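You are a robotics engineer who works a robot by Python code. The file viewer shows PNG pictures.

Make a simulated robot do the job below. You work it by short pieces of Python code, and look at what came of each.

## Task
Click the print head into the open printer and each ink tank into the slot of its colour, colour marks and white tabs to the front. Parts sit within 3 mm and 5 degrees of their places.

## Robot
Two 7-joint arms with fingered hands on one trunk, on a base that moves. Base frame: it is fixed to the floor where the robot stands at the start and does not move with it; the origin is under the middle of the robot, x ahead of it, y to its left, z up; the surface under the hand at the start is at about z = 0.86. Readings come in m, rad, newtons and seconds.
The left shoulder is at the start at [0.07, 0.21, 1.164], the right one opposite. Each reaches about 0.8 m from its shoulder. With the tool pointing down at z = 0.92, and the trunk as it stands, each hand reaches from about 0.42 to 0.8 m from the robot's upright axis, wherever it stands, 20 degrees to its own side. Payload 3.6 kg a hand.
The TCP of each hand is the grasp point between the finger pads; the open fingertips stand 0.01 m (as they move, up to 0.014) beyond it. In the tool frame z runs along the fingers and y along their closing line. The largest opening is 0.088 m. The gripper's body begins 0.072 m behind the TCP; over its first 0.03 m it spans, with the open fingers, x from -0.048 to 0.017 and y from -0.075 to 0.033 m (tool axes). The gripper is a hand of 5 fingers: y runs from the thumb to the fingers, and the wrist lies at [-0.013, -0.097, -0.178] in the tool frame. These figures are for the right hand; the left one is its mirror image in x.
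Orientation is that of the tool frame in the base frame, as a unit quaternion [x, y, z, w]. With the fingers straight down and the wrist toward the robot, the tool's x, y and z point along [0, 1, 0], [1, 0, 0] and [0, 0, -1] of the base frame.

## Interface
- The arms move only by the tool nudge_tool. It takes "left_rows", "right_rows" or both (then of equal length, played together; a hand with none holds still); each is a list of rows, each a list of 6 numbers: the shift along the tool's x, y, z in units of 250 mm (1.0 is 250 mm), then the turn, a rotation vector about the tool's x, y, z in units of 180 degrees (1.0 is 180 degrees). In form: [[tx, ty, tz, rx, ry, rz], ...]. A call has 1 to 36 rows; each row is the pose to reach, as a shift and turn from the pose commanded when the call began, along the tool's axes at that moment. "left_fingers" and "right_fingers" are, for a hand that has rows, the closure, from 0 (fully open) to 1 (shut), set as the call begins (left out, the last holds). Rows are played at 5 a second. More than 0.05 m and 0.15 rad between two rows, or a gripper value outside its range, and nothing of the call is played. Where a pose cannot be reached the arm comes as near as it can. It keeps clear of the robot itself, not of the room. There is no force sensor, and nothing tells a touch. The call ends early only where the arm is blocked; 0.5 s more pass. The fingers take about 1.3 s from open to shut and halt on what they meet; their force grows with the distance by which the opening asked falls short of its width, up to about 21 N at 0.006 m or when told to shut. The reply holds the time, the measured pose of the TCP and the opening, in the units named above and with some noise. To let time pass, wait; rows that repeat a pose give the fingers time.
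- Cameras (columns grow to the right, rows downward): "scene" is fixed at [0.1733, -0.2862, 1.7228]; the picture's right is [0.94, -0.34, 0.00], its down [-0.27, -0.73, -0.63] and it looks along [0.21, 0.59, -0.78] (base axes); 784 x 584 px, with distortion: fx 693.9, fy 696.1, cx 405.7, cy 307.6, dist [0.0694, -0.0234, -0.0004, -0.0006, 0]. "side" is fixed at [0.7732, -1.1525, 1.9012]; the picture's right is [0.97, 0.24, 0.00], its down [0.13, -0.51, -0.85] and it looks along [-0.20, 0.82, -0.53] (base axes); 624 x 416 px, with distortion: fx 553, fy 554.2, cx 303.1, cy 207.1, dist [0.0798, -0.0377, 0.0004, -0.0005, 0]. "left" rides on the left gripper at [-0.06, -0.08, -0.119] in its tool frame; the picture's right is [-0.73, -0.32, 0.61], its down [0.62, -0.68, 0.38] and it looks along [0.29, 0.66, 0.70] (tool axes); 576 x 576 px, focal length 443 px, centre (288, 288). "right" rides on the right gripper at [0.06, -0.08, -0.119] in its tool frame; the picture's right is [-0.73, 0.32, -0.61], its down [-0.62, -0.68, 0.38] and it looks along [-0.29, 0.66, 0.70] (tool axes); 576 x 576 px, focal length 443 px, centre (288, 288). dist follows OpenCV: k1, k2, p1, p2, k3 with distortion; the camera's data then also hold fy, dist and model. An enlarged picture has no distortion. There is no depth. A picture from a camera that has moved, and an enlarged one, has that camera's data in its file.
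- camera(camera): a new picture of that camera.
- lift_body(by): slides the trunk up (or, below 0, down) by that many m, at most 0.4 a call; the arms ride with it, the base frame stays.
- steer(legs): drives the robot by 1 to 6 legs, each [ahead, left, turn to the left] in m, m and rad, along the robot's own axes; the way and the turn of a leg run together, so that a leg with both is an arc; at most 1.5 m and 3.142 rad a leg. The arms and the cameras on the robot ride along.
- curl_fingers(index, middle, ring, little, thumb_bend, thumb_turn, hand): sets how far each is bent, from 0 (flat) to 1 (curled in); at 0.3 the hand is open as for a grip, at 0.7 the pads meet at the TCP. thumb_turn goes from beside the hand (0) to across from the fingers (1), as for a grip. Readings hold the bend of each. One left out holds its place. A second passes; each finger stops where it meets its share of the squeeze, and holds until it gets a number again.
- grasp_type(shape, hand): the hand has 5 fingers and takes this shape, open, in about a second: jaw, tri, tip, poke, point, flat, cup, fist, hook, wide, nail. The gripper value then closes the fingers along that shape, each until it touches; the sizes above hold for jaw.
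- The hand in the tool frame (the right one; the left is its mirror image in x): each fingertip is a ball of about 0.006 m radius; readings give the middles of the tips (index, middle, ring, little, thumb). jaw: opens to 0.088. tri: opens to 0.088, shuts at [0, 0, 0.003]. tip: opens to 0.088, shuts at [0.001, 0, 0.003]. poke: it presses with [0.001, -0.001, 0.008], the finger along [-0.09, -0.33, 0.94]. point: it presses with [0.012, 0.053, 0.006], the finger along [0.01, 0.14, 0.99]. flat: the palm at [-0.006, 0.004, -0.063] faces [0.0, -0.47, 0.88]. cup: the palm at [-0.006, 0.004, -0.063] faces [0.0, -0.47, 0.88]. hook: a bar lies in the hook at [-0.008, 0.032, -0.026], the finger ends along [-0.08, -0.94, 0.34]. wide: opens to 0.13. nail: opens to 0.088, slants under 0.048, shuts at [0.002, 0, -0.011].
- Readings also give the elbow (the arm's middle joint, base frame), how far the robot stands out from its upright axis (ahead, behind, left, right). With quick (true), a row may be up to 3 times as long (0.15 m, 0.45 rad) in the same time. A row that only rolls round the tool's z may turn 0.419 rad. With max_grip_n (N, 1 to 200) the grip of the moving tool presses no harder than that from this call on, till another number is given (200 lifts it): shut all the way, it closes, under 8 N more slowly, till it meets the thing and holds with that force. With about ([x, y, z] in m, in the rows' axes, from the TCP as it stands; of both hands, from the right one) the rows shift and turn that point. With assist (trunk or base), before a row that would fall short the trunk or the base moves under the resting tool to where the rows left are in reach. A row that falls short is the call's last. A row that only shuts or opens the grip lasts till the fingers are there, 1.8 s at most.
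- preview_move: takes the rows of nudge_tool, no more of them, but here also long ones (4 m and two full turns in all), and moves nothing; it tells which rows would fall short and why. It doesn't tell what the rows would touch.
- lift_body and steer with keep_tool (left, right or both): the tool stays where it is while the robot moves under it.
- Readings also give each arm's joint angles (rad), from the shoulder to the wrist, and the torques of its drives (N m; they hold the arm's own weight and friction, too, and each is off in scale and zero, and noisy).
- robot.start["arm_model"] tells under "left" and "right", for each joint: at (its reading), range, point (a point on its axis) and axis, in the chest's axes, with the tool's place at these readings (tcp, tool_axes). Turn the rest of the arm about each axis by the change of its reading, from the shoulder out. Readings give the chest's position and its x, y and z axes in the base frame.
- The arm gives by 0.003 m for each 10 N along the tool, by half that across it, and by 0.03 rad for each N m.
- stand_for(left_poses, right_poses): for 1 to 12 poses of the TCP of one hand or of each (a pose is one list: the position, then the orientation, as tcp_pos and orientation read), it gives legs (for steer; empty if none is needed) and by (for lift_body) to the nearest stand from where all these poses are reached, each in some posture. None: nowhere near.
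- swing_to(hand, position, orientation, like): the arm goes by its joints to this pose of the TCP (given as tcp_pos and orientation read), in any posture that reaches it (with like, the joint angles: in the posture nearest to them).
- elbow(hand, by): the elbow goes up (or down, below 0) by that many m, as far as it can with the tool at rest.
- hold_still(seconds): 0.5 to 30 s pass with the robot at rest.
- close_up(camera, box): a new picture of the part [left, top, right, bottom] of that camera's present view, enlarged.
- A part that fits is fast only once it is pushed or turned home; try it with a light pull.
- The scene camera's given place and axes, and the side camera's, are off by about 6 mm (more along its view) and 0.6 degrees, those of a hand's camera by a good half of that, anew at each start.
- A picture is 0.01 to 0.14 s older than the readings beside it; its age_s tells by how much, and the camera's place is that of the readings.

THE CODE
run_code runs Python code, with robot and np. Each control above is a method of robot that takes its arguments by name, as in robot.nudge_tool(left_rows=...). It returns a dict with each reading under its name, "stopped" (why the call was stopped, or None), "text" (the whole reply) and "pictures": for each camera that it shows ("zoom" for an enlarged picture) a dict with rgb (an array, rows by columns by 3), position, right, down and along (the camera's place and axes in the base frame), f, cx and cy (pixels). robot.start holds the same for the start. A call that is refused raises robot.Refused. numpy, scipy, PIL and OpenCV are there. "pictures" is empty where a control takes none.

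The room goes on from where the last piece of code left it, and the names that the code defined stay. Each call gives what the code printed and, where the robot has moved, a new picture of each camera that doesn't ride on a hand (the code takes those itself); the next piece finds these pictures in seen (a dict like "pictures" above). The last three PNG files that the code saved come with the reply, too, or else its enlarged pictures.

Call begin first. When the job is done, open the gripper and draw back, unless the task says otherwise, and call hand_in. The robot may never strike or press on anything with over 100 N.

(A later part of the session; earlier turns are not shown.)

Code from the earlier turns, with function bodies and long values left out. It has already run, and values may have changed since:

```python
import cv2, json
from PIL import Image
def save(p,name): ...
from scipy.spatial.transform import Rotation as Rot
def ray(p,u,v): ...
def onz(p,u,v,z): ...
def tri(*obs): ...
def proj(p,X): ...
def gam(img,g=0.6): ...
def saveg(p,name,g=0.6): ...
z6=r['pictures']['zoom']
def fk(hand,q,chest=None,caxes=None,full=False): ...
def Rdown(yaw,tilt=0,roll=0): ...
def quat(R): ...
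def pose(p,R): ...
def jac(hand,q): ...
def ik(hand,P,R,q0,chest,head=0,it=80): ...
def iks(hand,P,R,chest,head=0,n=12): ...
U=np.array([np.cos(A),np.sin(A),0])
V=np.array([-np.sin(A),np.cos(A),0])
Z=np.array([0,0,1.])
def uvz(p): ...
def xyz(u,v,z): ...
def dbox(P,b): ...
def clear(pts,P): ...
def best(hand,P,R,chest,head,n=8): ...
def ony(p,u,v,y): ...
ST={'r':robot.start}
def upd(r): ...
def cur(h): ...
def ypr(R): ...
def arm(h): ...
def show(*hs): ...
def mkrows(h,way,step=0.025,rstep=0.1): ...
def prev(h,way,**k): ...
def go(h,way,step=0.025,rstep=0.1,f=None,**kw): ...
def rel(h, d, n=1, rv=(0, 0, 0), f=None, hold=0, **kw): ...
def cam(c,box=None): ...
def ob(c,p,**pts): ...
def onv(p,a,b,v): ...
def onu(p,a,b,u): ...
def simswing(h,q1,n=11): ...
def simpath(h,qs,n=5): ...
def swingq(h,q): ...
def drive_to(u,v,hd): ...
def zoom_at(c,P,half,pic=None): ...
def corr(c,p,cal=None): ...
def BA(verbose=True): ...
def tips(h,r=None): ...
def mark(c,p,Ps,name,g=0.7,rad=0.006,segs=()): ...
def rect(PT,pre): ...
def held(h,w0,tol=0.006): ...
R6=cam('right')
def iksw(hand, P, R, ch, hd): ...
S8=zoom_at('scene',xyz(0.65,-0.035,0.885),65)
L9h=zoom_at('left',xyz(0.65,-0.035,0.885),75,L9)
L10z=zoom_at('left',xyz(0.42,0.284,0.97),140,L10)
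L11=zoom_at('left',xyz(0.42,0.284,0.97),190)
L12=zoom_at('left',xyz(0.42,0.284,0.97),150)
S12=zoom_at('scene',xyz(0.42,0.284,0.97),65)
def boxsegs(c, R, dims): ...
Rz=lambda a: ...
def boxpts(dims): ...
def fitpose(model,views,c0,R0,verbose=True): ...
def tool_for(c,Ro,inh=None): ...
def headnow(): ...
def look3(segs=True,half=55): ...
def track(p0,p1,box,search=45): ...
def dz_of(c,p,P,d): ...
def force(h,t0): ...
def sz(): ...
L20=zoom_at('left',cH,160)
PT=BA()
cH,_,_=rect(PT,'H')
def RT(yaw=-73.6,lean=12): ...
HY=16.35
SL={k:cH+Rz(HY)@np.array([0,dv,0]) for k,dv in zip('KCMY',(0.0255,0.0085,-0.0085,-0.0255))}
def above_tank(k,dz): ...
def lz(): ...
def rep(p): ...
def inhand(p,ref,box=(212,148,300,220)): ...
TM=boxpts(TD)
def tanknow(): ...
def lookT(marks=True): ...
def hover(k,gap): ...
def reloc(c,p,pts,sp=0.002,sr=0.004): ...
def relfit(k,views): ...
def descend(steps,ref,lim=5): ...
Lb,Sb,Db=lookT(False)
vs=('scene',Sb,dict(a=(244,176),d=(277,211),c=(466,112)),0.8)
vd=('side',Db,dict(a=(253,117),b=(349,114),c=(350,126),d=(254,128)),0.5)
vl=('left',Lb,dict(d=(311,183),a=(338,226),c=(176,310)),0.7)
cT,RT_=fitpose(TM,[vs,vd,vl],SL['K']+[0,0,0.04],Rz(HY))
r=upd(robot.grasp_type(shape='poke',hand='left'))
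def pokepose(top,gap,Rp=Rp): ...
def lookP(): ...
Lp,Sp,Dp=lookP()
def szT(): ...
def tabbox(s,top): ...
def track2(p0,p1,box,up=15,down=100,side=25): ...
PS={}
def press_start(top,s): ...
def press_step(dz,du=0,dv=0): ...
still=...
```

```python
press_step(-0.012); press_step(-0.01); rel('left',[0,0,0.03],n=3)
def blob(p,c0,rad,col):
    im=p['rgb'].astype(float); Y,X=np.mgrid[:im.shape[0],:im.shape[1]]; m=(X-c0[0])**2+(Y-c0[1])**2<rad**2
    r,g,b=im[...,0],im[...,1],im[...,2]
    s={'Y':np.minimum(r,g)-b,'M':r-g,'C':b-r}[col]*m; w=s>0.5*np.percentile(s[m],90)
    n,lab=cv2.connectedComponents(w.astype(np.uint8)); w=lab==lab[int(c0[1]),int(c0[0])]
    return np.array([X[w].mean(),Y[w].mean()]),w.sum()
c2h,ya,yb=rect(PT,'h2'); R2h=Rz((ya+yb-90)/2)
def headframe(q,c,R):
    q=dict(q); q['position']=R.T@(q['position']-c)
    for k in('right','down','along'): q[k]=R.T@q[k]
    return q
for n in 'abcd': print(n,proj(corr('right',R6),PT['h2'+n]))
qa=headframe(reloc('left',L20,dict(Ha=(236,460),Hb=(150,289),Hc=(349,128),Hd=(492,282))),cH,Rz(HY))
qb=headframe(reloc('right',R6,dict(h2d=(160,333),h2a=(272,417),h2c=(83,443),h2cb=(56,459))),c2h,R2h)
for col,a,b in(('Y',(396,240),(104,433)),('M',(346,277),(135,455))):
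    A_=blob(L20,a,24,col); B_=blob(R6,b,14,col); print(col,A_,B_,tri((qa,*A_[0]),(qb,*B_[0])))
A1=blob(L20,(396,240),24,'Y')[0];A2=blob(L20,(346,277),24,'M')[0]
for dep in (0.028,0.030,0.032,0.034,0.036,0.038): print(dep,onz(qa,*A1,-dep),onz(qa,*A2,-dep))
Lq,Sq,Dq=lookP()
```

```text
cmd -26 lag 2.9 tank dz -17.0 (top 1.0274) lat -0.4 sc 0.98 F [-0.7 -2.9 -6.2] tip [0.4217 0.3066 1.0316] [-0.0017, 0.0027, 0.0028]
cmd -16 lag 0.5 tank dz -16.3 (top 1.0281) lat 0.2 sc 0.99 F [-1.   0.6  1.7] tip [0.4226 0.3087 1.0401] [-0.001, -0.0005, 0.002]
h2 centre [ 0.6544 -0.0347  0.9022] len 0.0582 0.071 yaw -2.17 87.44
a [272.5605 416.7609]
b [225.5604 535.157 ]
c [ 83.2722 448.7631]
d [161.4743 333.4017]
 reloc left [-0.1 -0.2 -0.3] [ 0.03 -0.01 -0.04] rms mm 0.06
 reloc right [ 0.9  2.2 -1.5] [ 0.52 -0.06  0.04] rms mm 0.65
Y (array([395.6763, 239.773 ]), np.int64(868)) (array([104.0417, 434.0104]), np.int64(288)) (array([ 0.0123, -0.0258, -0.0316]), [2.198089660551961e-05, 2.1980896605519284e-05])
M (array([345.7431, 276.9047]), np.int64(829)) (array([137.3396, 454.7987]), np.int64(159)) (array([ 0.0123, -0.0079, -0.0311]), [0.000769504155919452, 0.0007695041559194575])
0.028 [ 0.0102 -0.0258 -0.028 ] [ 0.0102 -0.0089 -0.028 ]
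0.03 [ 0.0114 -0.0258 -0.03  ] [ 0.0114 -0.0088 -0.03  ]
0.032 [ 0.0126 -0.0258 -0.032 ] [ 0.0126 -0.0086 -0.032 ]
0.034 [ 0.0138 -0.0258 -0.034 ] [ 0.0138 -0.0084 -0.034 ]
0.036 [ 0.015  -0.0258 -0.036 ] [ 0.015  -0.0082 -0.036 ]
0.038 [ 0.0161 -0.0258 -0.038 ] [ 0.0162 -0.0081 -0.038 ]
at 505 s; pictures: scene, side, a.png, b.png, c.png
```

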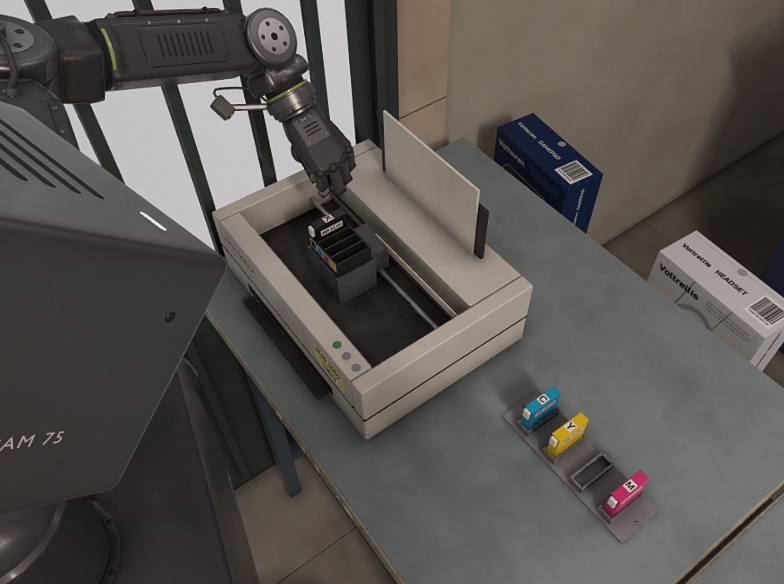

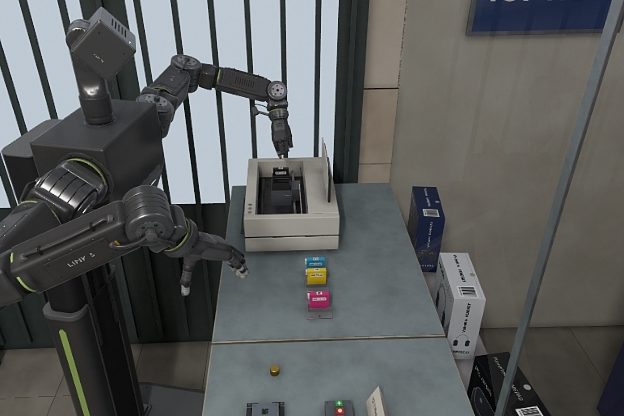

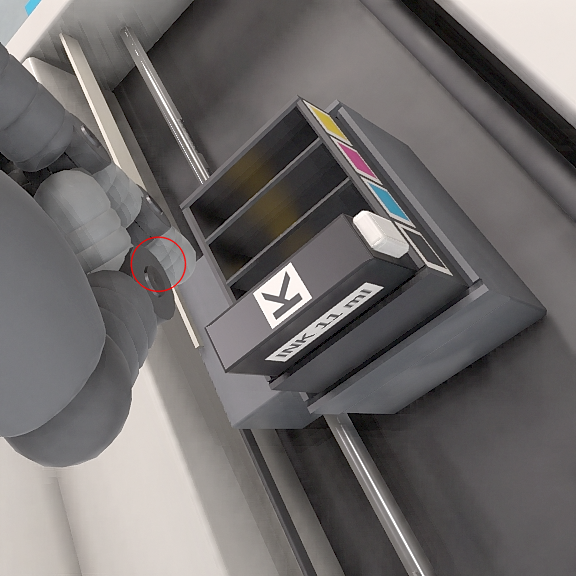

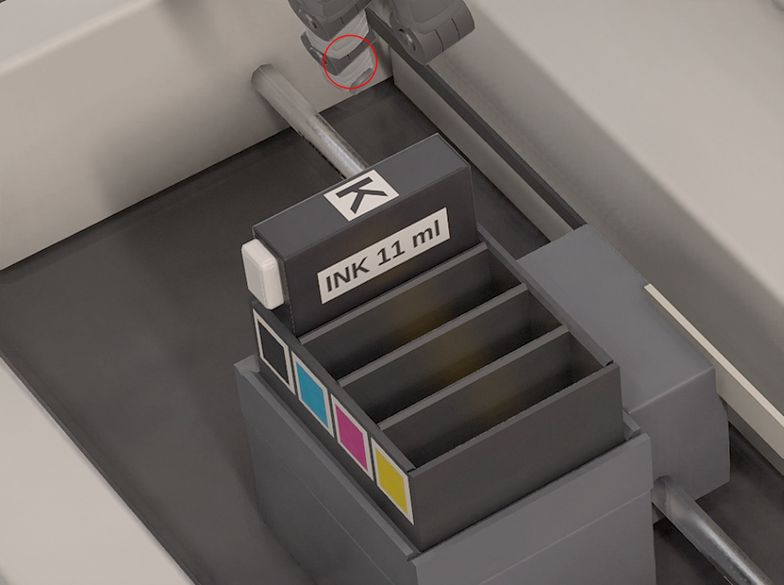

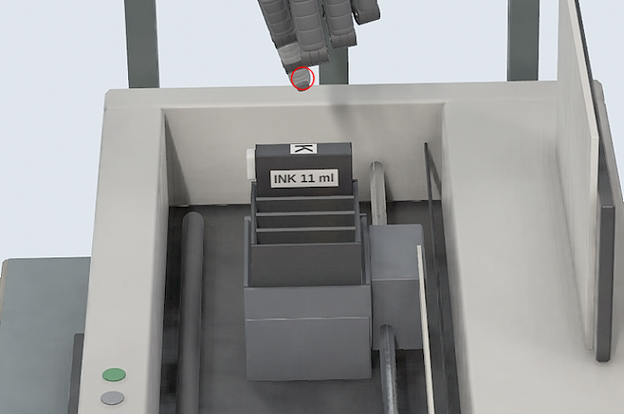

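```python
vs=('scene',Sq,dict(a=(253,227),b=(437,133),d=(285,261),c=(470,166)),0.8); vd=('side',Dq,dict(a=(256,145),b=(351,142),c=(352,154),d=(257,157)),0.5)
vl=('raw',reloc('left',Lq,dict(Hd=(302,96),Hc=(183,208),cd=(344,102),ca=(487,286),cb=(310,413),cab=(546,311),cbb=(393,414))),dict(d=(344,214),a=(373,256),c=(205,326),b=(226,373)),1)
cK,RK=fitpose(TM,[vs,vd,vl],SL['K']+[0,0,0.025],Rz(HY)); S_K1=Sq
go('left',[(xyz(0.40,0.30,1.075),Rdown(-30)),(xyz(0.37,0.315,1.06),Rdown(HY))]); show('left')
La=zoom_at('left',cH,140); saveg(La,'a.png',0.55)
go('left',[(xyz(0.44,0.325,1.085),Rdown(HY,22))]); show('left')
Lb=zoom_at('left',cH,140); saveg(Lb,'b.png',0.55)
```

```text
reloc left [-3.2  0.2 -2. ] [-0.1  -0.14 -0.33] rms mm 0.62
fit [0.423  0.3104 1.0272] yaw,pitch,roll [16.75 -0.37  0.24] res mm [ 0.2 -0.   0.4 -0.3  0.3 -0.   0.4 -0.3 -0.  -0.2  0.3 -0.2  0.2 -0.1 -0.2 -0.2  0.  -0.3  0.4  0.1  0.5  0.2  0.3 -0.5]
left uvz [0.3692 0.3137 1.0604] ypr [16.42  0.18 -0.14] w 0.0 elb [0.142 0.312 1.498] q [ 0.08  2.28 -1.17  2.16  2.11  0.22 -0.07] {'paper': 0.181, 'printer': 0.109, 'wall': 0.127, 'table': 0.239}
t 510.6 base [-0.003, -0.1291, 0.048] chest [0.0021, -0.1255, 1.3187]
left uvz [0.439  0.3271 1.0838] ypr [16.36 21.78  0.23] w 0.0 elb [0.191 0.312 1.472] q [-0.13  2.16 -0.64  1.74  2.24 -0.56 -0.04] {'paper': 0.081, 'printer': 0.147, 'wall': 0.117, 'table': 0.277}
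t 514.1 base [-0.003, -0.1291, 0.048] chest [0.0023, -0.1255, 1.319]
at 516 s; pictures: scene, side, a.png, b.png
```

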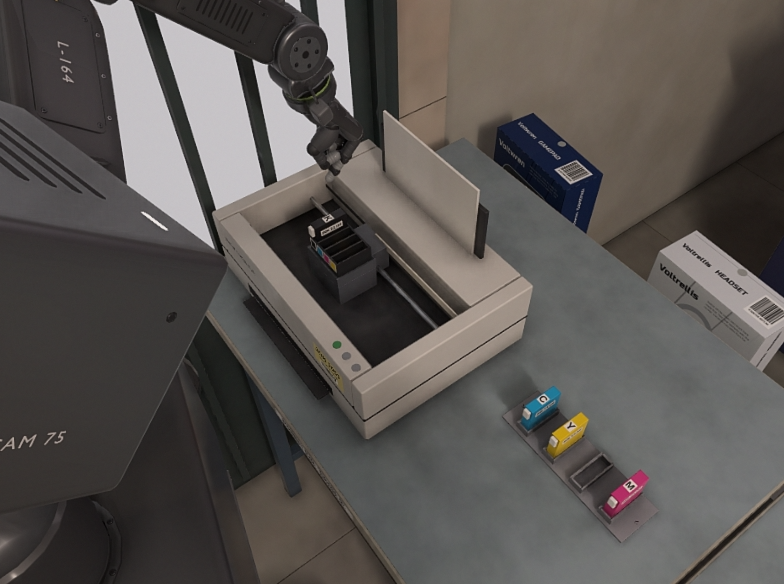

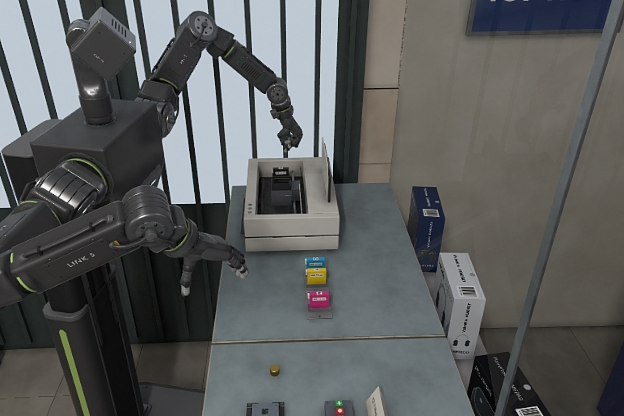

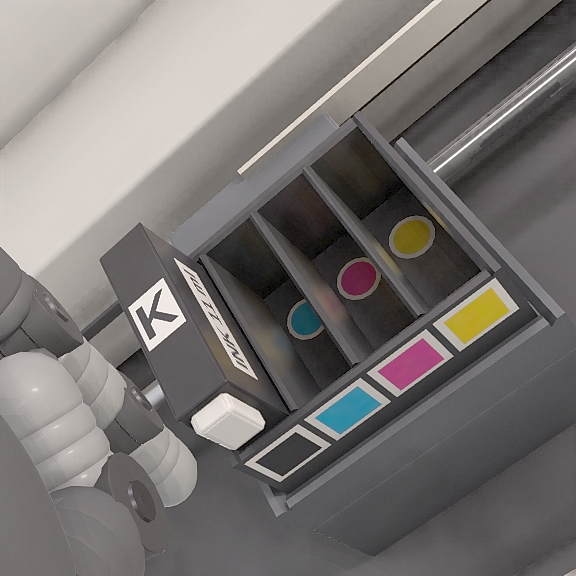

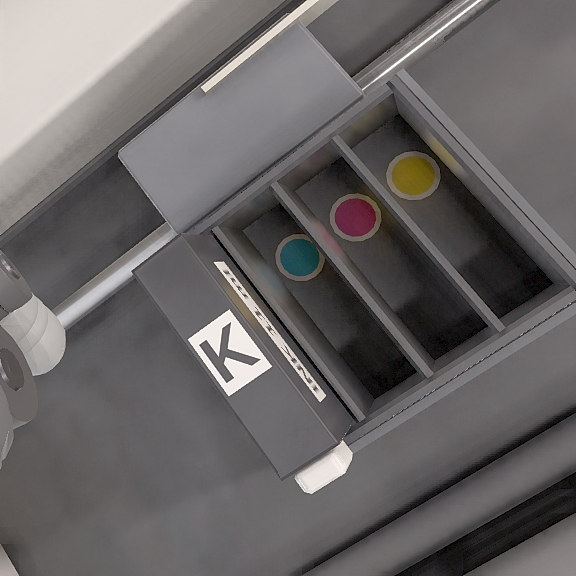

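```python
qa=corr('left',La); qb=corr('left',Lb)
prs={'d1r':((201,257),(214,230)),'d2r':((254,214),(276,184)),'d3r':((307,171),(337,138)),'d1f':((295,411),(361,423)),'d2f':((358,364),(430,376)),'d3f':((421,317),(499,330)),
 'Y':(blob(La,(412,237),26,'Y')[0],blob(Lb,(413,175),28,'Y')[0]),'M':(blob(La,(358,277),26,'M')[0],blob(Lb,(356,217),28,'M')[0]),
 'l1':((130,309),(189,340)),'l2':((163,278),(230,309)),'l3':((187,320),(272,366)),'l4':((151,351),(228,397)),'tb':((100,257),(134,272)),'tc':((140,223),(184,233))}
for n,(a,b) in prs.items():
    X,e=tri((qa,*a),(qb,*b)); print(n,(Rz(HY).T@(X-cH)*1000).round(1),round(e[0]*1000,2))
```

```text
d1r [27.3 17.1 -2.4] 0.58
d2r [27.1 -0.7 -2.7] 0.73
d3r [ 27.2 -17.7  -3.2] 0.75
d1f [-25.6  17.2  -3.1] 0.2
d2f [-25.2  -0.4  -3.8] 0.37
d3f [-25.  -17.3  -4.2] 0.44
Y [ 13.4 -26.  -34.4] 0.37
M [ 13.4  -8.8 -34.4] 0.48
l1 [ 7.9 32.1 21.5] 0.56
l2 [ 8.1 21.  22.2] 0.68
l3 [-5.8 20.9 22. ] 0.49
l4 [-5.9 32.1 21.7] 0.32
tb [26.4 32.7 22.8] 0.47
tc [26.5 19.2 22.4] 0.87
at 516 s; pictures: none, as the robot has not moved
```

```python
go('left',[(xyz(0.42,0.31,1.07),Rdown(HY))]); r=upd(robot.grasp_type(shape='tip',hand='left')); rel('left',[0,0,0],f=0.15,hold=4); print(ST['r']['left_fingertips'])
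def endpose(top,dz): return top+Rz(HY)@np.array([-0.002,0,dz]),Rdown(HY)
go('left',[endpose(cK,0.02)],step=0.012); go('left',[endpose(cK,-0.005)],step=0.007); show('left'); print(np.array([uvz(t) for t in tips('left')]))
T=list(tips('left')[[0,4]]); a=lz(); b=szT(); d=zoom_at('side',xyz(0.42,0.284,1.01),50)
for cn,p,n in(('left',a,'a.png'),('scene',b,'b.png'),('side',d,'c.png')): mark(cn,p,T,n,g=0.6)
```

```text
[[-0.0003, 0.0403, 0.0059], [0.007, -0.0035, -0.0403], [0.0213, -0.0062, -0.0472], [0.0317, -0.0064, -0.052], [0.0, -0.0439, 0.0023]]
left uvz [0.4218 0.3111 1.0219] ypr [16.42  0.14  0.18] w 0.0779 elb [0.214 0.303 1.47 ] q [-0.3   2.21 -0.86  2.    2.22  0.3  -0.03] {'paper': 0.128, 'printer': 0.073, 'wall': 0.133, 'table': 0.203}
t 525.5 base [-0.003, -0.1291, 0.048] chest [0.0028, -0.1254, 1.319]
[[0.4621 0.3104 1.0159]
 [0.4184 0.318  1.0622]
 [0.4159 0.3323 1.0692]
 [0.4158 0.3427 1.074 ]
 [0.3779 0.3115 1.0197]]
at 528 s; pictures: scene, side, a.png, b.png, c.png
```

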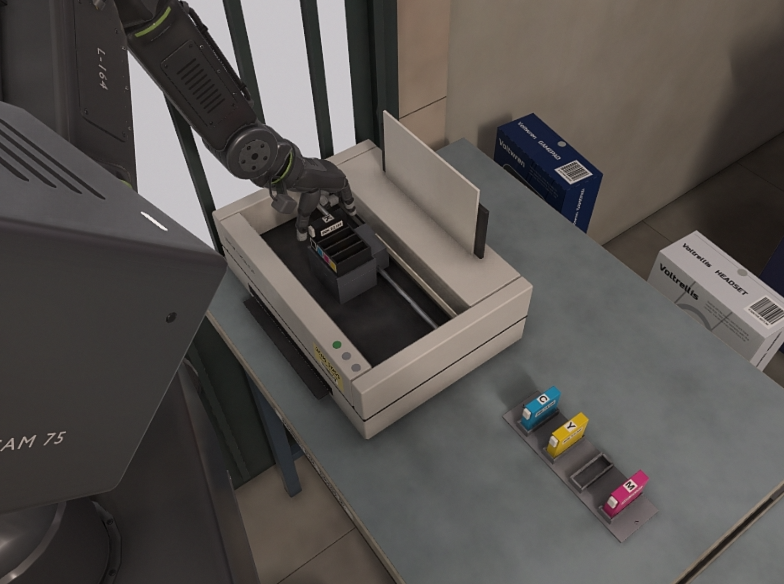

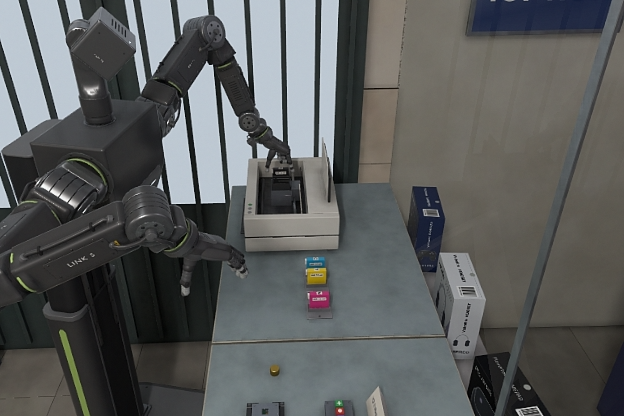

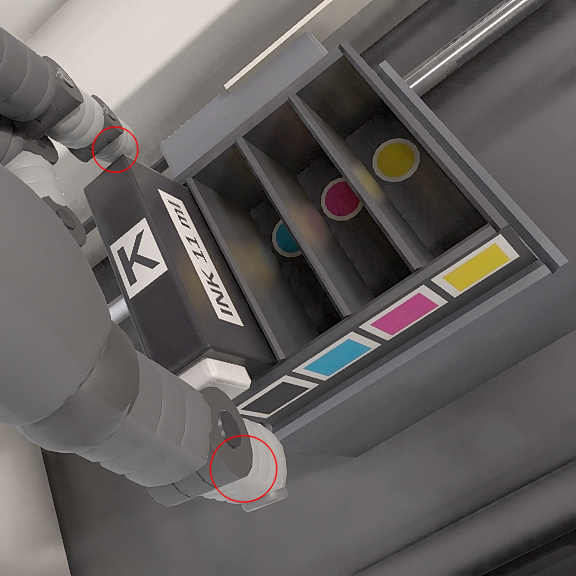

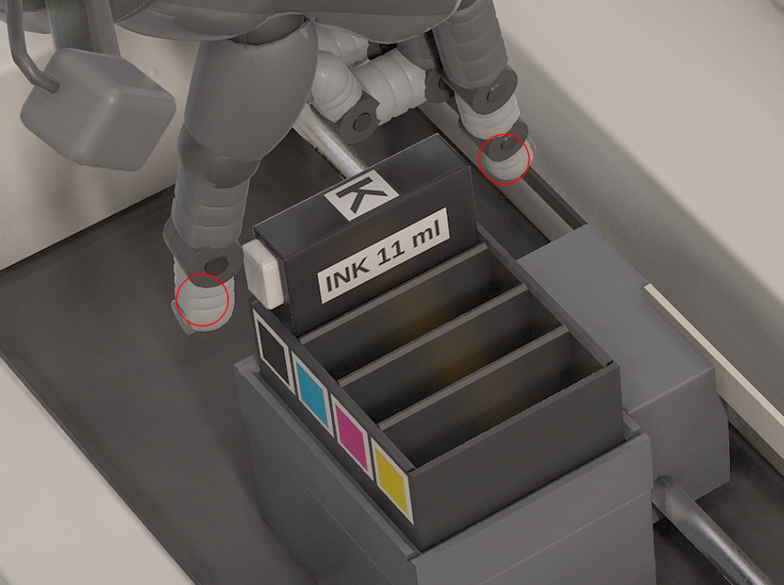

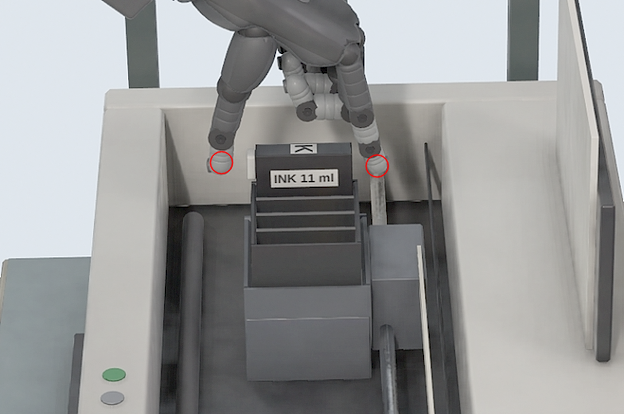

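```python
def pulltest(top,box,f=0.41,n=4,dz=0.002):
    s0=szT(); rel('left',[0,0,0],f=f,hold=5); t0=np.array(ST['r']['left_joint torques']); z0=cur('left')[0][2]; cmd=0; l0=lz()
    for k in range(n+1):
        if k: rel('left',[0,0,dz],n=2,hold=2); cmd+=dz
        s=szT(); d,sc=track(s0,s,box,25); h,lat=dz_of('scene',s,top,d); F=force('left',t0)
        print('cmd %.0f tcp dz %.1f tank dz %.1f lat %.1f sc %.2f'%(cmd*1000,(cur('left')[0][2]-z0)*1000,h,lat,sc),'F',F,'w',ST['r']['left_gripper_width'],np.array(ST['r']['left_fingertips'])[[0,4]].ravel())
        if F[2]>9 or h>2.5: break
    return s
s=pulltest(cK,(315,225,430,305)); saveg(s,'b.png',0.6); saveg(lz(),'a.png',0.6)
```

```text
cmd 0 tcp dz 0.0 tank dz -0.1 lat -0.2 sc 0.99 F [0. 0. 0.] w 0.0544 [ 0.0002  0.0302  0.0036 -0.0001 -0.0338  0.0032]
cmd 2 tcp dz 0.1 tank dz 0.1 lat -0.0 sc 0.99 F [-0.3 -0.   2. ] w 0.0528 [ 0.0003  0.0305  0.0031 -0.0001 -0.0338  0.0032]
cmd 4 tcp dz 3.0 tank dz 0.2 lat -0.5 sc 0.98 F [-0.4 -0.5  3. ] w 0.0536 [-0.0011  0.0308  0.0035 -0.0001 -0.0338  0.0032]
cmd 6 tcp dz 3.7 tank dz 0.4 lat -0.4 sc 0.98 F [1.1 0.2 1. ] w 0.0529 [-0.0002  0.0306  0.0048  0.     -0.0333  0.0037]
cmd 8 tcp dz 4.9 tank dz 0.6 lat -0.5 sc 0.96 F [-1.3 -0.3  5. ] w 0.0541 [ 0.      0.0315  0.0038 -0.0002 -0.0338  0.0028]
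at 546 s; pictures: scene, side, b.png, a.png
```

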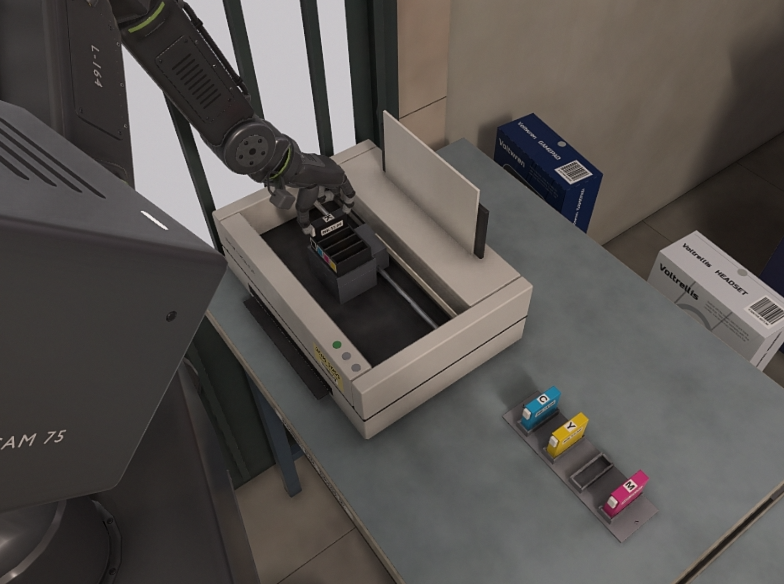

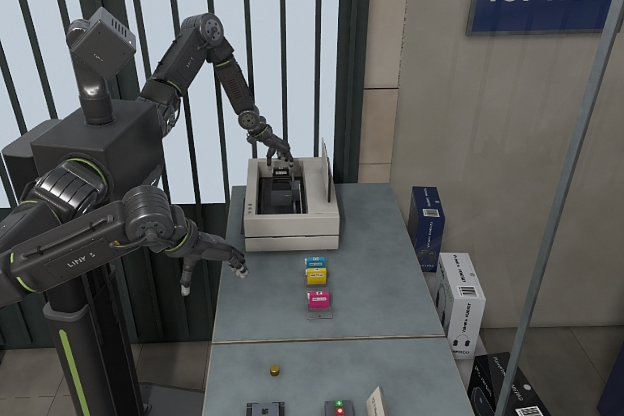

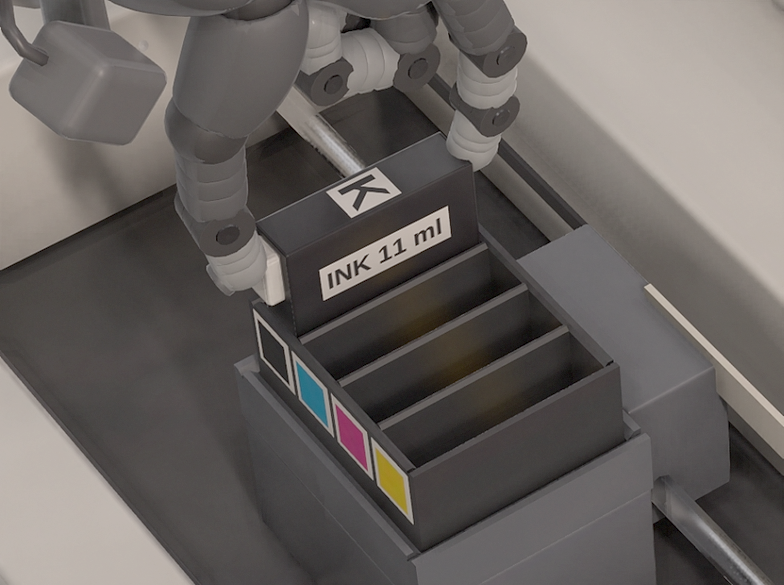

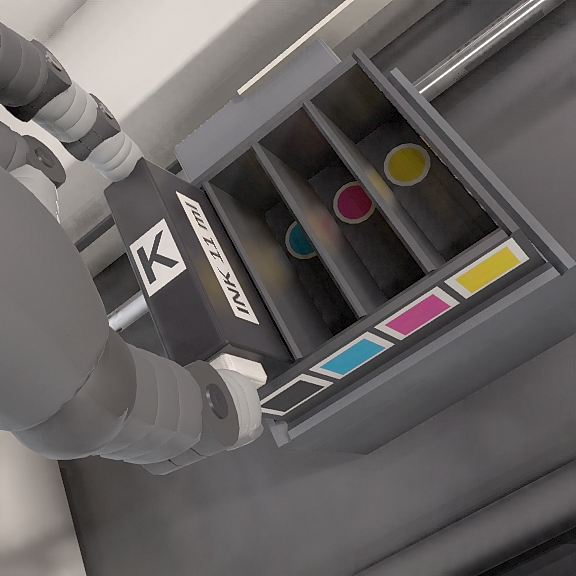

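```python
rel('left',[0,0,0],f=0.15,hold=3); rel('left',[0,0,0.045],n=5)
s=szT()
for box in [(315,225,430,305),(240,235,290,312),(320,165,400,222)]:
    d,sc=track(S_K1,s,box,25); print(d.round(2),np.round(dz_of('scene',s,cK,d),2),round(sc,2))
d,sc=track(S_K1,s,(335,400,420,525),25); print('head',d.round(2))
go('left',[(xyz(0.42,0.30,1.075),Rdown(-20)),(xyz(0.425,0.26,1.08),RT())]); show('left')
```

```text
[ 1.69 -2.28] [ 0.66 -0.63] 0.98
[ 1.93 -3.64] [ 1.09 -0.77] 0.99
[ 2.37 -2.32] [ 0.65 -0.85] 0.95
head [ 0.1  -0.18]
left uvz [0.4236 0.26   1.0805] ypr [-73.45   0.09  12.19] w 0.0744 elb [0.116 0.369 1.34 ] q [ 1.17  1.82 -1.46  1.73  2.32 -1.08 -1.77] {'paper': 0.091, 'printer': 0.13, 'wall': 0.074, 'table': 0.26}
t 556.7 base [-0.003, -0.1291, 0.048] chest [0.0025, -0.1252, 1.319]
at 557 s; pictures: scene, side, 445_zoom.png
```

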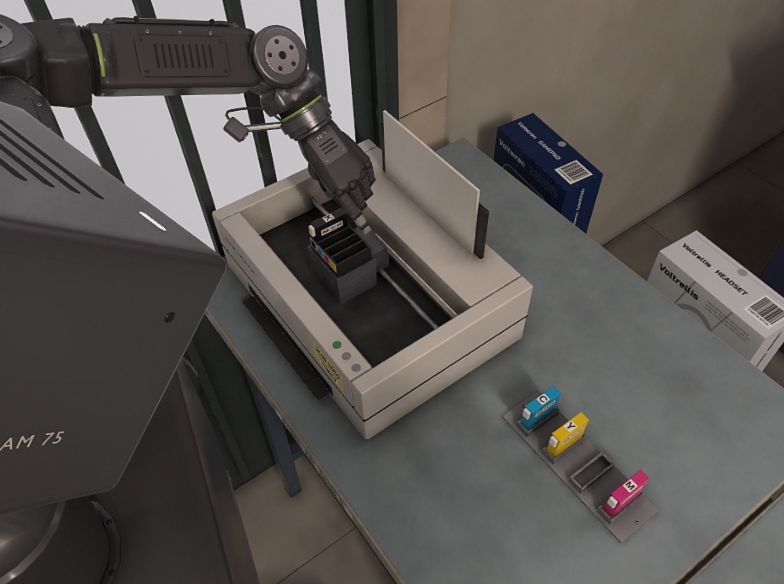

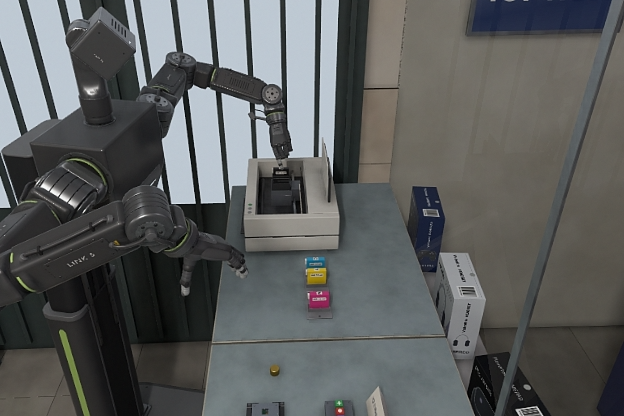

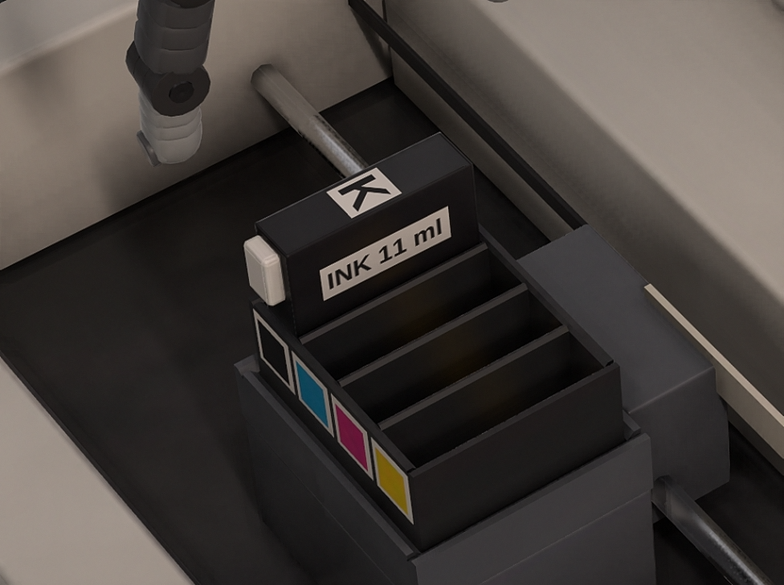

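```python
def sdT(): return zoom_at('side',xyz(0.42,0.284,1.01),50)
def boxat(c,p,P,hw,hh):
    a=proj(corr(c,p),P); return (int(a[0]-hw),int(a[1]-hh),int(a[0]+hw),int(a[1]+hh))
def move3(ref,now,P,hs=(55,32),hd=(36,10),sr=(15,100,25)):
    A_=[];b_=[];sc=[]
    for c,p0,p1,h,k in (('scene',ref[0],now[0],hs,1),('side',ref[1],now[1],hd,0.6)):
        q=corr(c,p0); d,s=track2(p0,p1,boxat(c,p0,P,*h),*[int(x*k) for x in sr]); sc.append(round(s,2))
        G=np.array([proj(q,P+e*0.001)-proj(q,P) for e in (U,V,Z)]).T; A_.append(G); b_.append(d)
    return np.linalg.lstsq(np.vstack(A_),np.concatenate(b_),rcond=None)[0].round(2),sc
def labelP(top): return top+Rz(HY)@np.array([0,-0.007,-0.013])
def tabP(top): return top+Rz(HY)@np.array([-0.029,0,-0.008])
REF=(S_K1,Dq)
def state(top,ref=None):
    ref=ref or REF; now=(szT(),sdT()); a,s1=move3(ref,now,labelP(top)); b,s2=move3(ref,now,tabP(top),(22,36),(9,18)); return a,b,s1+s2,now
print(state(cK)[:3])
r=upd(robot.grasp_type(shape='poke',hand='left')); rel('left',[0,0,0],hold=4); print(ST['r']['left_fingertips'][0])
go('left',[pokepose(cK+0.0005*V,0.025)],step=0.015); go('left',[pokepose(cK+0.0005*V,0.004)],step=0.007); show('left')
t0=np.array(ST['r']['left_joint torques']); z0=cur('left')[0][2]; cmd=0
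def pstep(d,top,ref=None):
    global cmd
    rel('left',d,n=max(2,int(np.linalg.norm(d)/0.0015)),hold=1); cmd+=d[2]; a,b,sc,now=state(top,ref); F=force('left',t0); lag=(cur('left')[0][2]-z0-cmd)*1000
    print('cmd %.0f lag %.1f'%(cmd*1000,lag),'label',a,'tab',b,min(sc),'F',F,'tip',uvz(tips('left')[0])); return a,F,lag
for k in range(10):
    a,F,lag=pstep([0,0,-0.003 if k==0 else -0.002],cK)
    if F[2]<-28 or lag>14: break
Lq2,Sq2,Dq2=lookP()
```

```text
(array([ 0.48, -0.11,  0.51]), array([0.68, 0.1 , 0.7 ]), [0.98, 0.94, 0.99, 0.98])
[-0.0014, -0.0003, 0.0019]
left uvz [0.4241 0.3111 1.0395] ypr [-73.84   0.48   8.06] w 0.0 elb [0.143 0.368 1.33 ] q [ 1.12  1.73 -1.53  1.47  2.4  -1.18 -1.95] {'paper': 0.079, 'printer': 0.089, 'wall': 0.048, 'table': 0.219}
t 566.8 base [-0.003, -0.1291, 0.048] chest [0.0025, -0.1251, 1.319]
cmd -3 lag -0.3 label [ 0.49 -0.1   0.49] tab [0.71 0.2  0.54] 0.96 F [ 0.2 -0.4 -0.5] tip [0.4235 0.3108 1.0341]
cmd -5 lag 1.5 label [ 0.55 -0.13  0.23] tab [0.67 0.04 0.47] 0.97 F [-0.1 -0.5 -4.4] tip [0.4226 0.311  1.0339]
cmd -7 lag 2.8 label [ 0.09 -1.06 -0.21] tab [ 0.16 -1.16 -0.08] 0.94 F [ 0.6 -0.5 -8.4] tip [0.423  0.3101 1.0319]
cmd -9 lag 4.7 label [ 0.07 -1.06 -0.41] tab [ 0.07 -1.48 -0.04] 0.94 F [  0.2  -0.7 -10.3] tip [0.4229 0.3101 1.0318]
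cmd -11 lag 7.4 label [ 0.04 -1.07 -0.48] tab [ 0.08 -1.24 -0.29] 0.96 F [ -0.2  -0.5 -14.4] tip [0.4224 0.3098 1.0335]
cmd -13 lag 9.4 label [ 0.01 -1.18 -0.61] tab [ 0.07 -1.38 -0.39] 0.94 F [  0.3  -0.7 -18.8] tip [0.4225 0.3096 1.0335]
cmd -15 lag 11.2 label [-0.08 -1.29 -0.48] tab [ 0.   -1.35 -0.34] 0.95 F [ -1.5  -0.3 -23.6] tip [0.4224 0.3093 1.0333]
cmd -17 lag 11.3 label [-0.04  0.47 -0.28] tab [ 0.01  0.62 -0.55] 0.99 F [ -3.    8.1 -23.1] tip [0.4214 0.3113 1.0334]
cmd -19 lag 12.9 label [-0.01  0.48 -0.16] tab [-0.02  0.69 -0.54] 0.97 F [ -2.4   8.4 -27. ] tip [0.4209 0.3127 1.0335]
cmd -21 lag 13.6 label [-0.22  1.75  0.57] tab [-0.05  2.36 -0.19] 0.95 F [ -3.   10.9 -30.9] tip [0.4218 0.3127 1.0327]
at 593 s; pictures: scene, side, a.png, b.png, c.png
```

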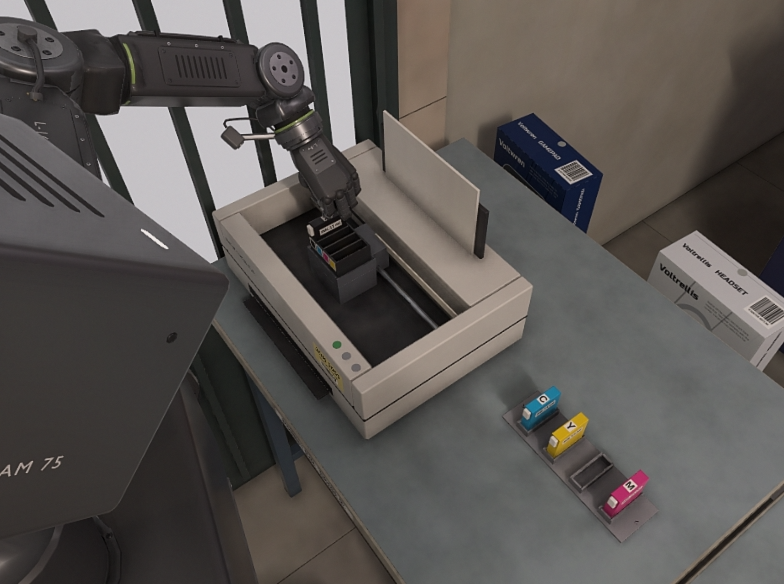

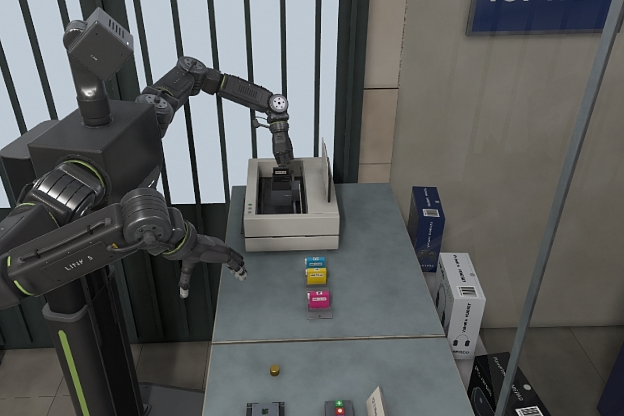

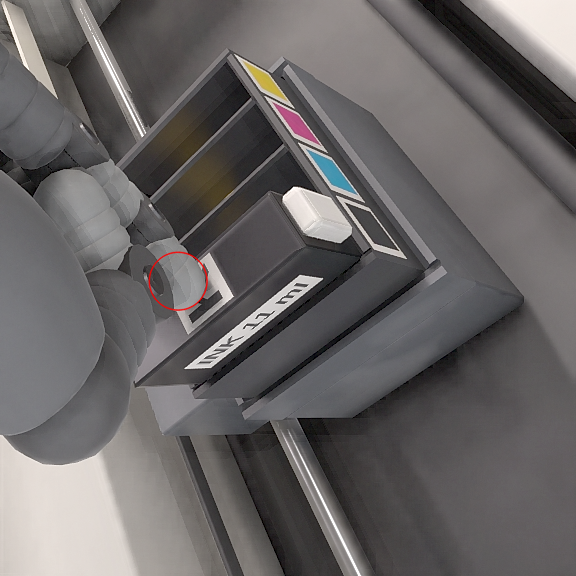

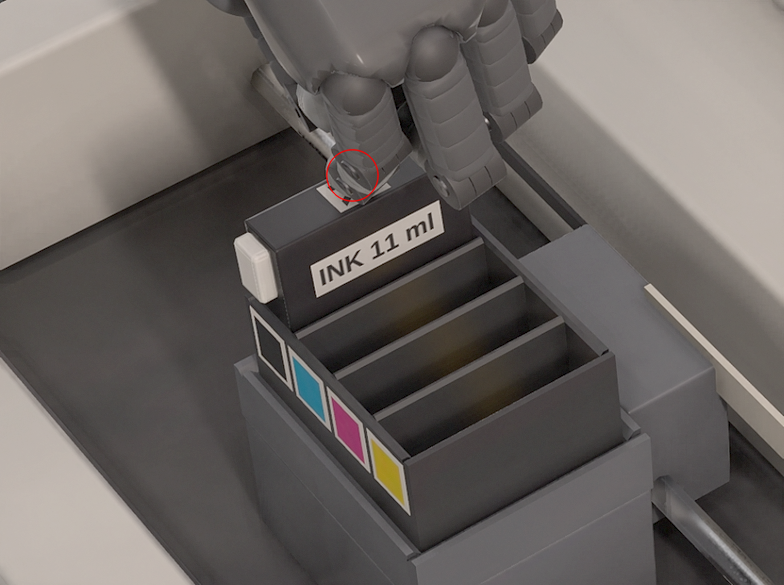

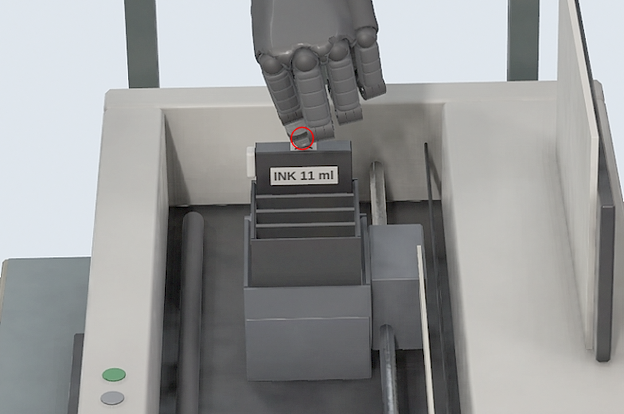

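```python
def headP(): return cH+Rz(HY)@np.array([-0.029,-0.0255,-0.009])
def hstate(now): 
    out=[]
    for P in (cH+Rz(HY)@np.array([-0.029,-0.0255,-0.009]),cH+Rz(HY)@np.array([-0.029,0.0085,-0.009])):
        d,s=track(S_K1,now[0],boxat('scene',S_K1,P,22,36),25); out.append((np.round(dz_of('scene',S_K1,P,d),2),round(s,2)))
    return out
print(hstate((Sq2,)))
for d in ([0,-0.001,0.006],[0,-0.001,0.006],[0,0,0.012]):
    pstep(d,cK); print(hstate((szT(),)))
rel('left',[0,0,0.025],n=3)
Lq2,Sq2,Dq2=lookP()
```

```text
[(array([3.37, 0.88]), 0.97), (array([1.87, 0.77]), 0.97)]
cmd -15 lag 7.7 label [-0.09  2.37  0.28] tab [-0.01  2.84 -0.42] 0.93 F [ -2.6   5.  -16.4] tip [0.4204 0.3143 1.0344]
[(array([3.39, 0.87]), 0.97), (array([1.89, 0.76]), 0.97)]
cmd -9 lag 3.0 label [0.   2.04 0.34] tab [ 0.07  2.4  -0.18] 0.96 F [ 0.3  2.1 -5.8] tip [0.4217 0.3151 1.0343]
[(array([3.45, 0.96]), 0.96), (array([1.95, 0.71]), 0.97)]
cmd 3 lag -1.8 label [0.05 1.39 0.45] tab [0.09 1.78 0.05] 0.97 F [-0.5  0.1  1. ] tip [0.4218 0.3097 1.0372]
[(array([3.47, 0.94]), 0.96), (array([1.98, 0.68]), 0.96)]
at 609 s; pictures: scene, side, a.png, b.png, c.png
```

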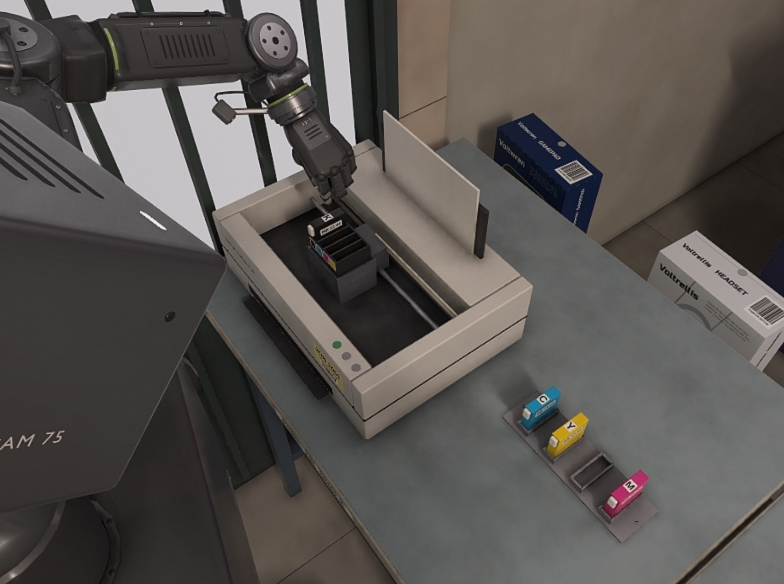

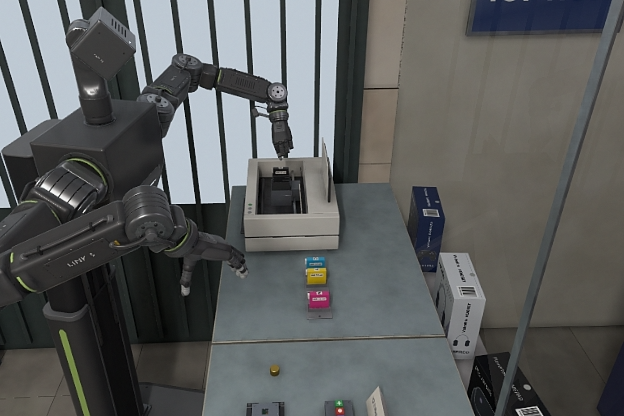

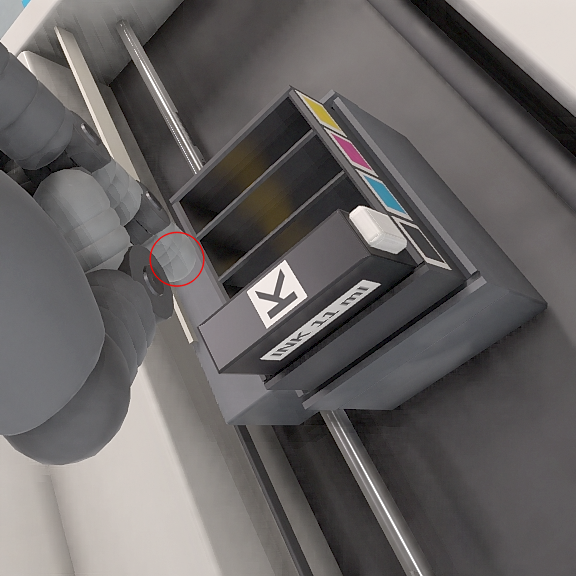

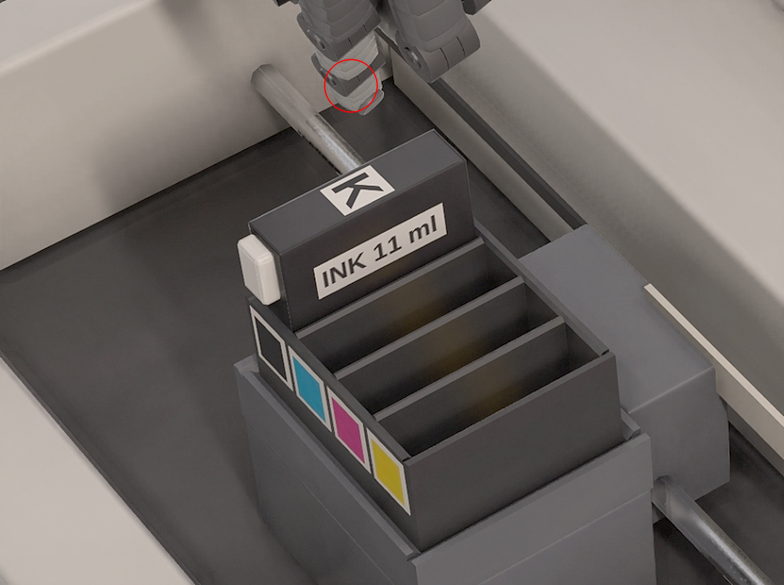

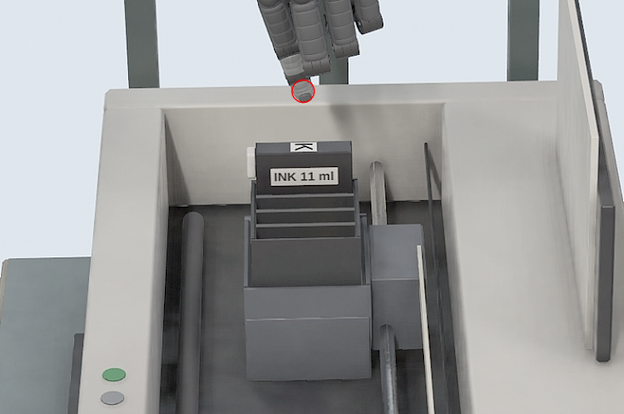

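```python
def quadfit(p,seed,col,rad=200):
    im=cv2.GaussianBlur(p['rgb'].astype(np.float32),(0,0),0.7); r,g,b=im[...,0],im[...,1],im[...,2]
    s={'Y':np.minimum(r,g)-b,'M':r-g,'C':b-r}[col]; s0=s[int(seed[1]),int(seed[0])]
    k=4; S=cv2.resize(s,None,fx=k,fy=k,interpolation=cv2.INTER_CUBIC)
    n,lab=cv2.connectedComponents((S>0.45*s0).astype(np.uint8)); w=(lab==lab[int(seed[1]*k),int(seed[0]*k)]).astype(np.uint8)
    c=max(cv2.findContours(w,cv2.RETR_EXTERNAL,cv2.CHAIN_APPROX_NONE)[0],key=len)[:,0].astype(float)
    for e in np.linspace(0.01,0.08,15):
        ap=cv2.approxPolyDP(c.astype(np.float32),e*len(c),True)[:,0]
        if len(ap)<=4: break
    L=[]
    for i in range(len(ap)):
        a,b=ap[i],ap[(i+1)%len(ap)]; t=(c-a)@(b-a)/((b-a)@(b-a)); dd=np.abs((c-a)@np.array([-(b-a)[1],(b-a)[0]]))/np.linalg.norm(b-a)
        m=(t>0.15)&(t<0.85)&(dd<12); vx,vy,x0,y0=cv2.fitLine(c[m].astype(np.float32),cv2.DIST_L2,0,.01,.01).ravel(); L.append(np.cross([x0,y0,1],[x0+vx,y0+vy,1]))
    out=[]
    for i in range(len(L)):
        x=np.cross(L[i-1],L[i]); out.append((x[:2]/x[2]+0.5)/k-0.5)
    return np.array(out)
for n,p,sd in (('L10z',L10z,(280,243)),('L11',L11,(290,243)),('L12',L12,(262,300)),('S12',S12,(450,250)),('z6',z6,(355,178))):
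    try: print(n,quadfit(p,sd,'Y').round(1).tolist())
    except Exception as e: print(n,e)
def crops(items,name,hw=30,k=6,g=0.6):
    T=[]
    for p,(x,y) in items:
        im=cv2.copyMakeBorder(gam(p['rgb'],g),hw,hw,hw,hw,cv2.BORDER_CONSTANT); x=int(round(x));y=int(round(y))
        t=im[y:y+2*hw+1,x:x+2*hw+1].astype(np.float32); lo,hi=np.percentile(t,(1,99)); t=np.clip((t-lo)/(hi-lo+1)*255,0,255).astype(np.uint8)
        t=cv2.resize(t,None,fx=k,fy=k,interpolation=cv2.INTER_CUBIC); c=int((hw+0.5)*k); cv2.drawMarker(t,(c,c),(255,0,0),cv2.MARKER_CROSS,14,1); T.append(t)
    while len(T)%3: T.append(T[0]*0)
    Image.fromarray(np.vstack([np.hstack(T[i:i+3]) for i in range(0,len(T),3)])).save(name)
crops([(L10z,(162,278)),(L10z,(356,133)),(L11,(183,273)),(L11,(359,146)),(L12,(250,181)),(S12,(423,146))],'a.png',hw=25,k=5)
crops([(S8,(391,349)),(S8,(358,444)),(S8,(615,284)),(S8,(573,379)),(L9h,(440,283)),(L9h,(506,358))],'b.png',hw=25,k=5)
crops([(S12,(373,397)),(S12,(380,447)),(S12,(608,268)),(S12,(610,322)),(Sq,(411,475)),(Sq,(417,557))],'c.png',hw=25,k=5)
```

```text
L10z [[340.7, 174.7], [201.8, 278.3], [219.2, 310.3], [363.4, 205.4]]
L11 [[342.8, 182.3], [217.2, 274.5], [232.0, 304.5], [363.5, 210.6]]
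L12 [[264.0, 222.1], [214.6, 388.3], [249.6, 406.4], [299.6, 233.1]]
S12 [[378.6, 205.7], [489.9, 324.7], [530.3, 302.0], [418.8, 184.6]]
z6 [[367.9, 159.3], [341.0, 160.1], [342.0, 197.3], [369.9, 196.8]]
at 609 s; pictures: a.png, b.png, c.png
```

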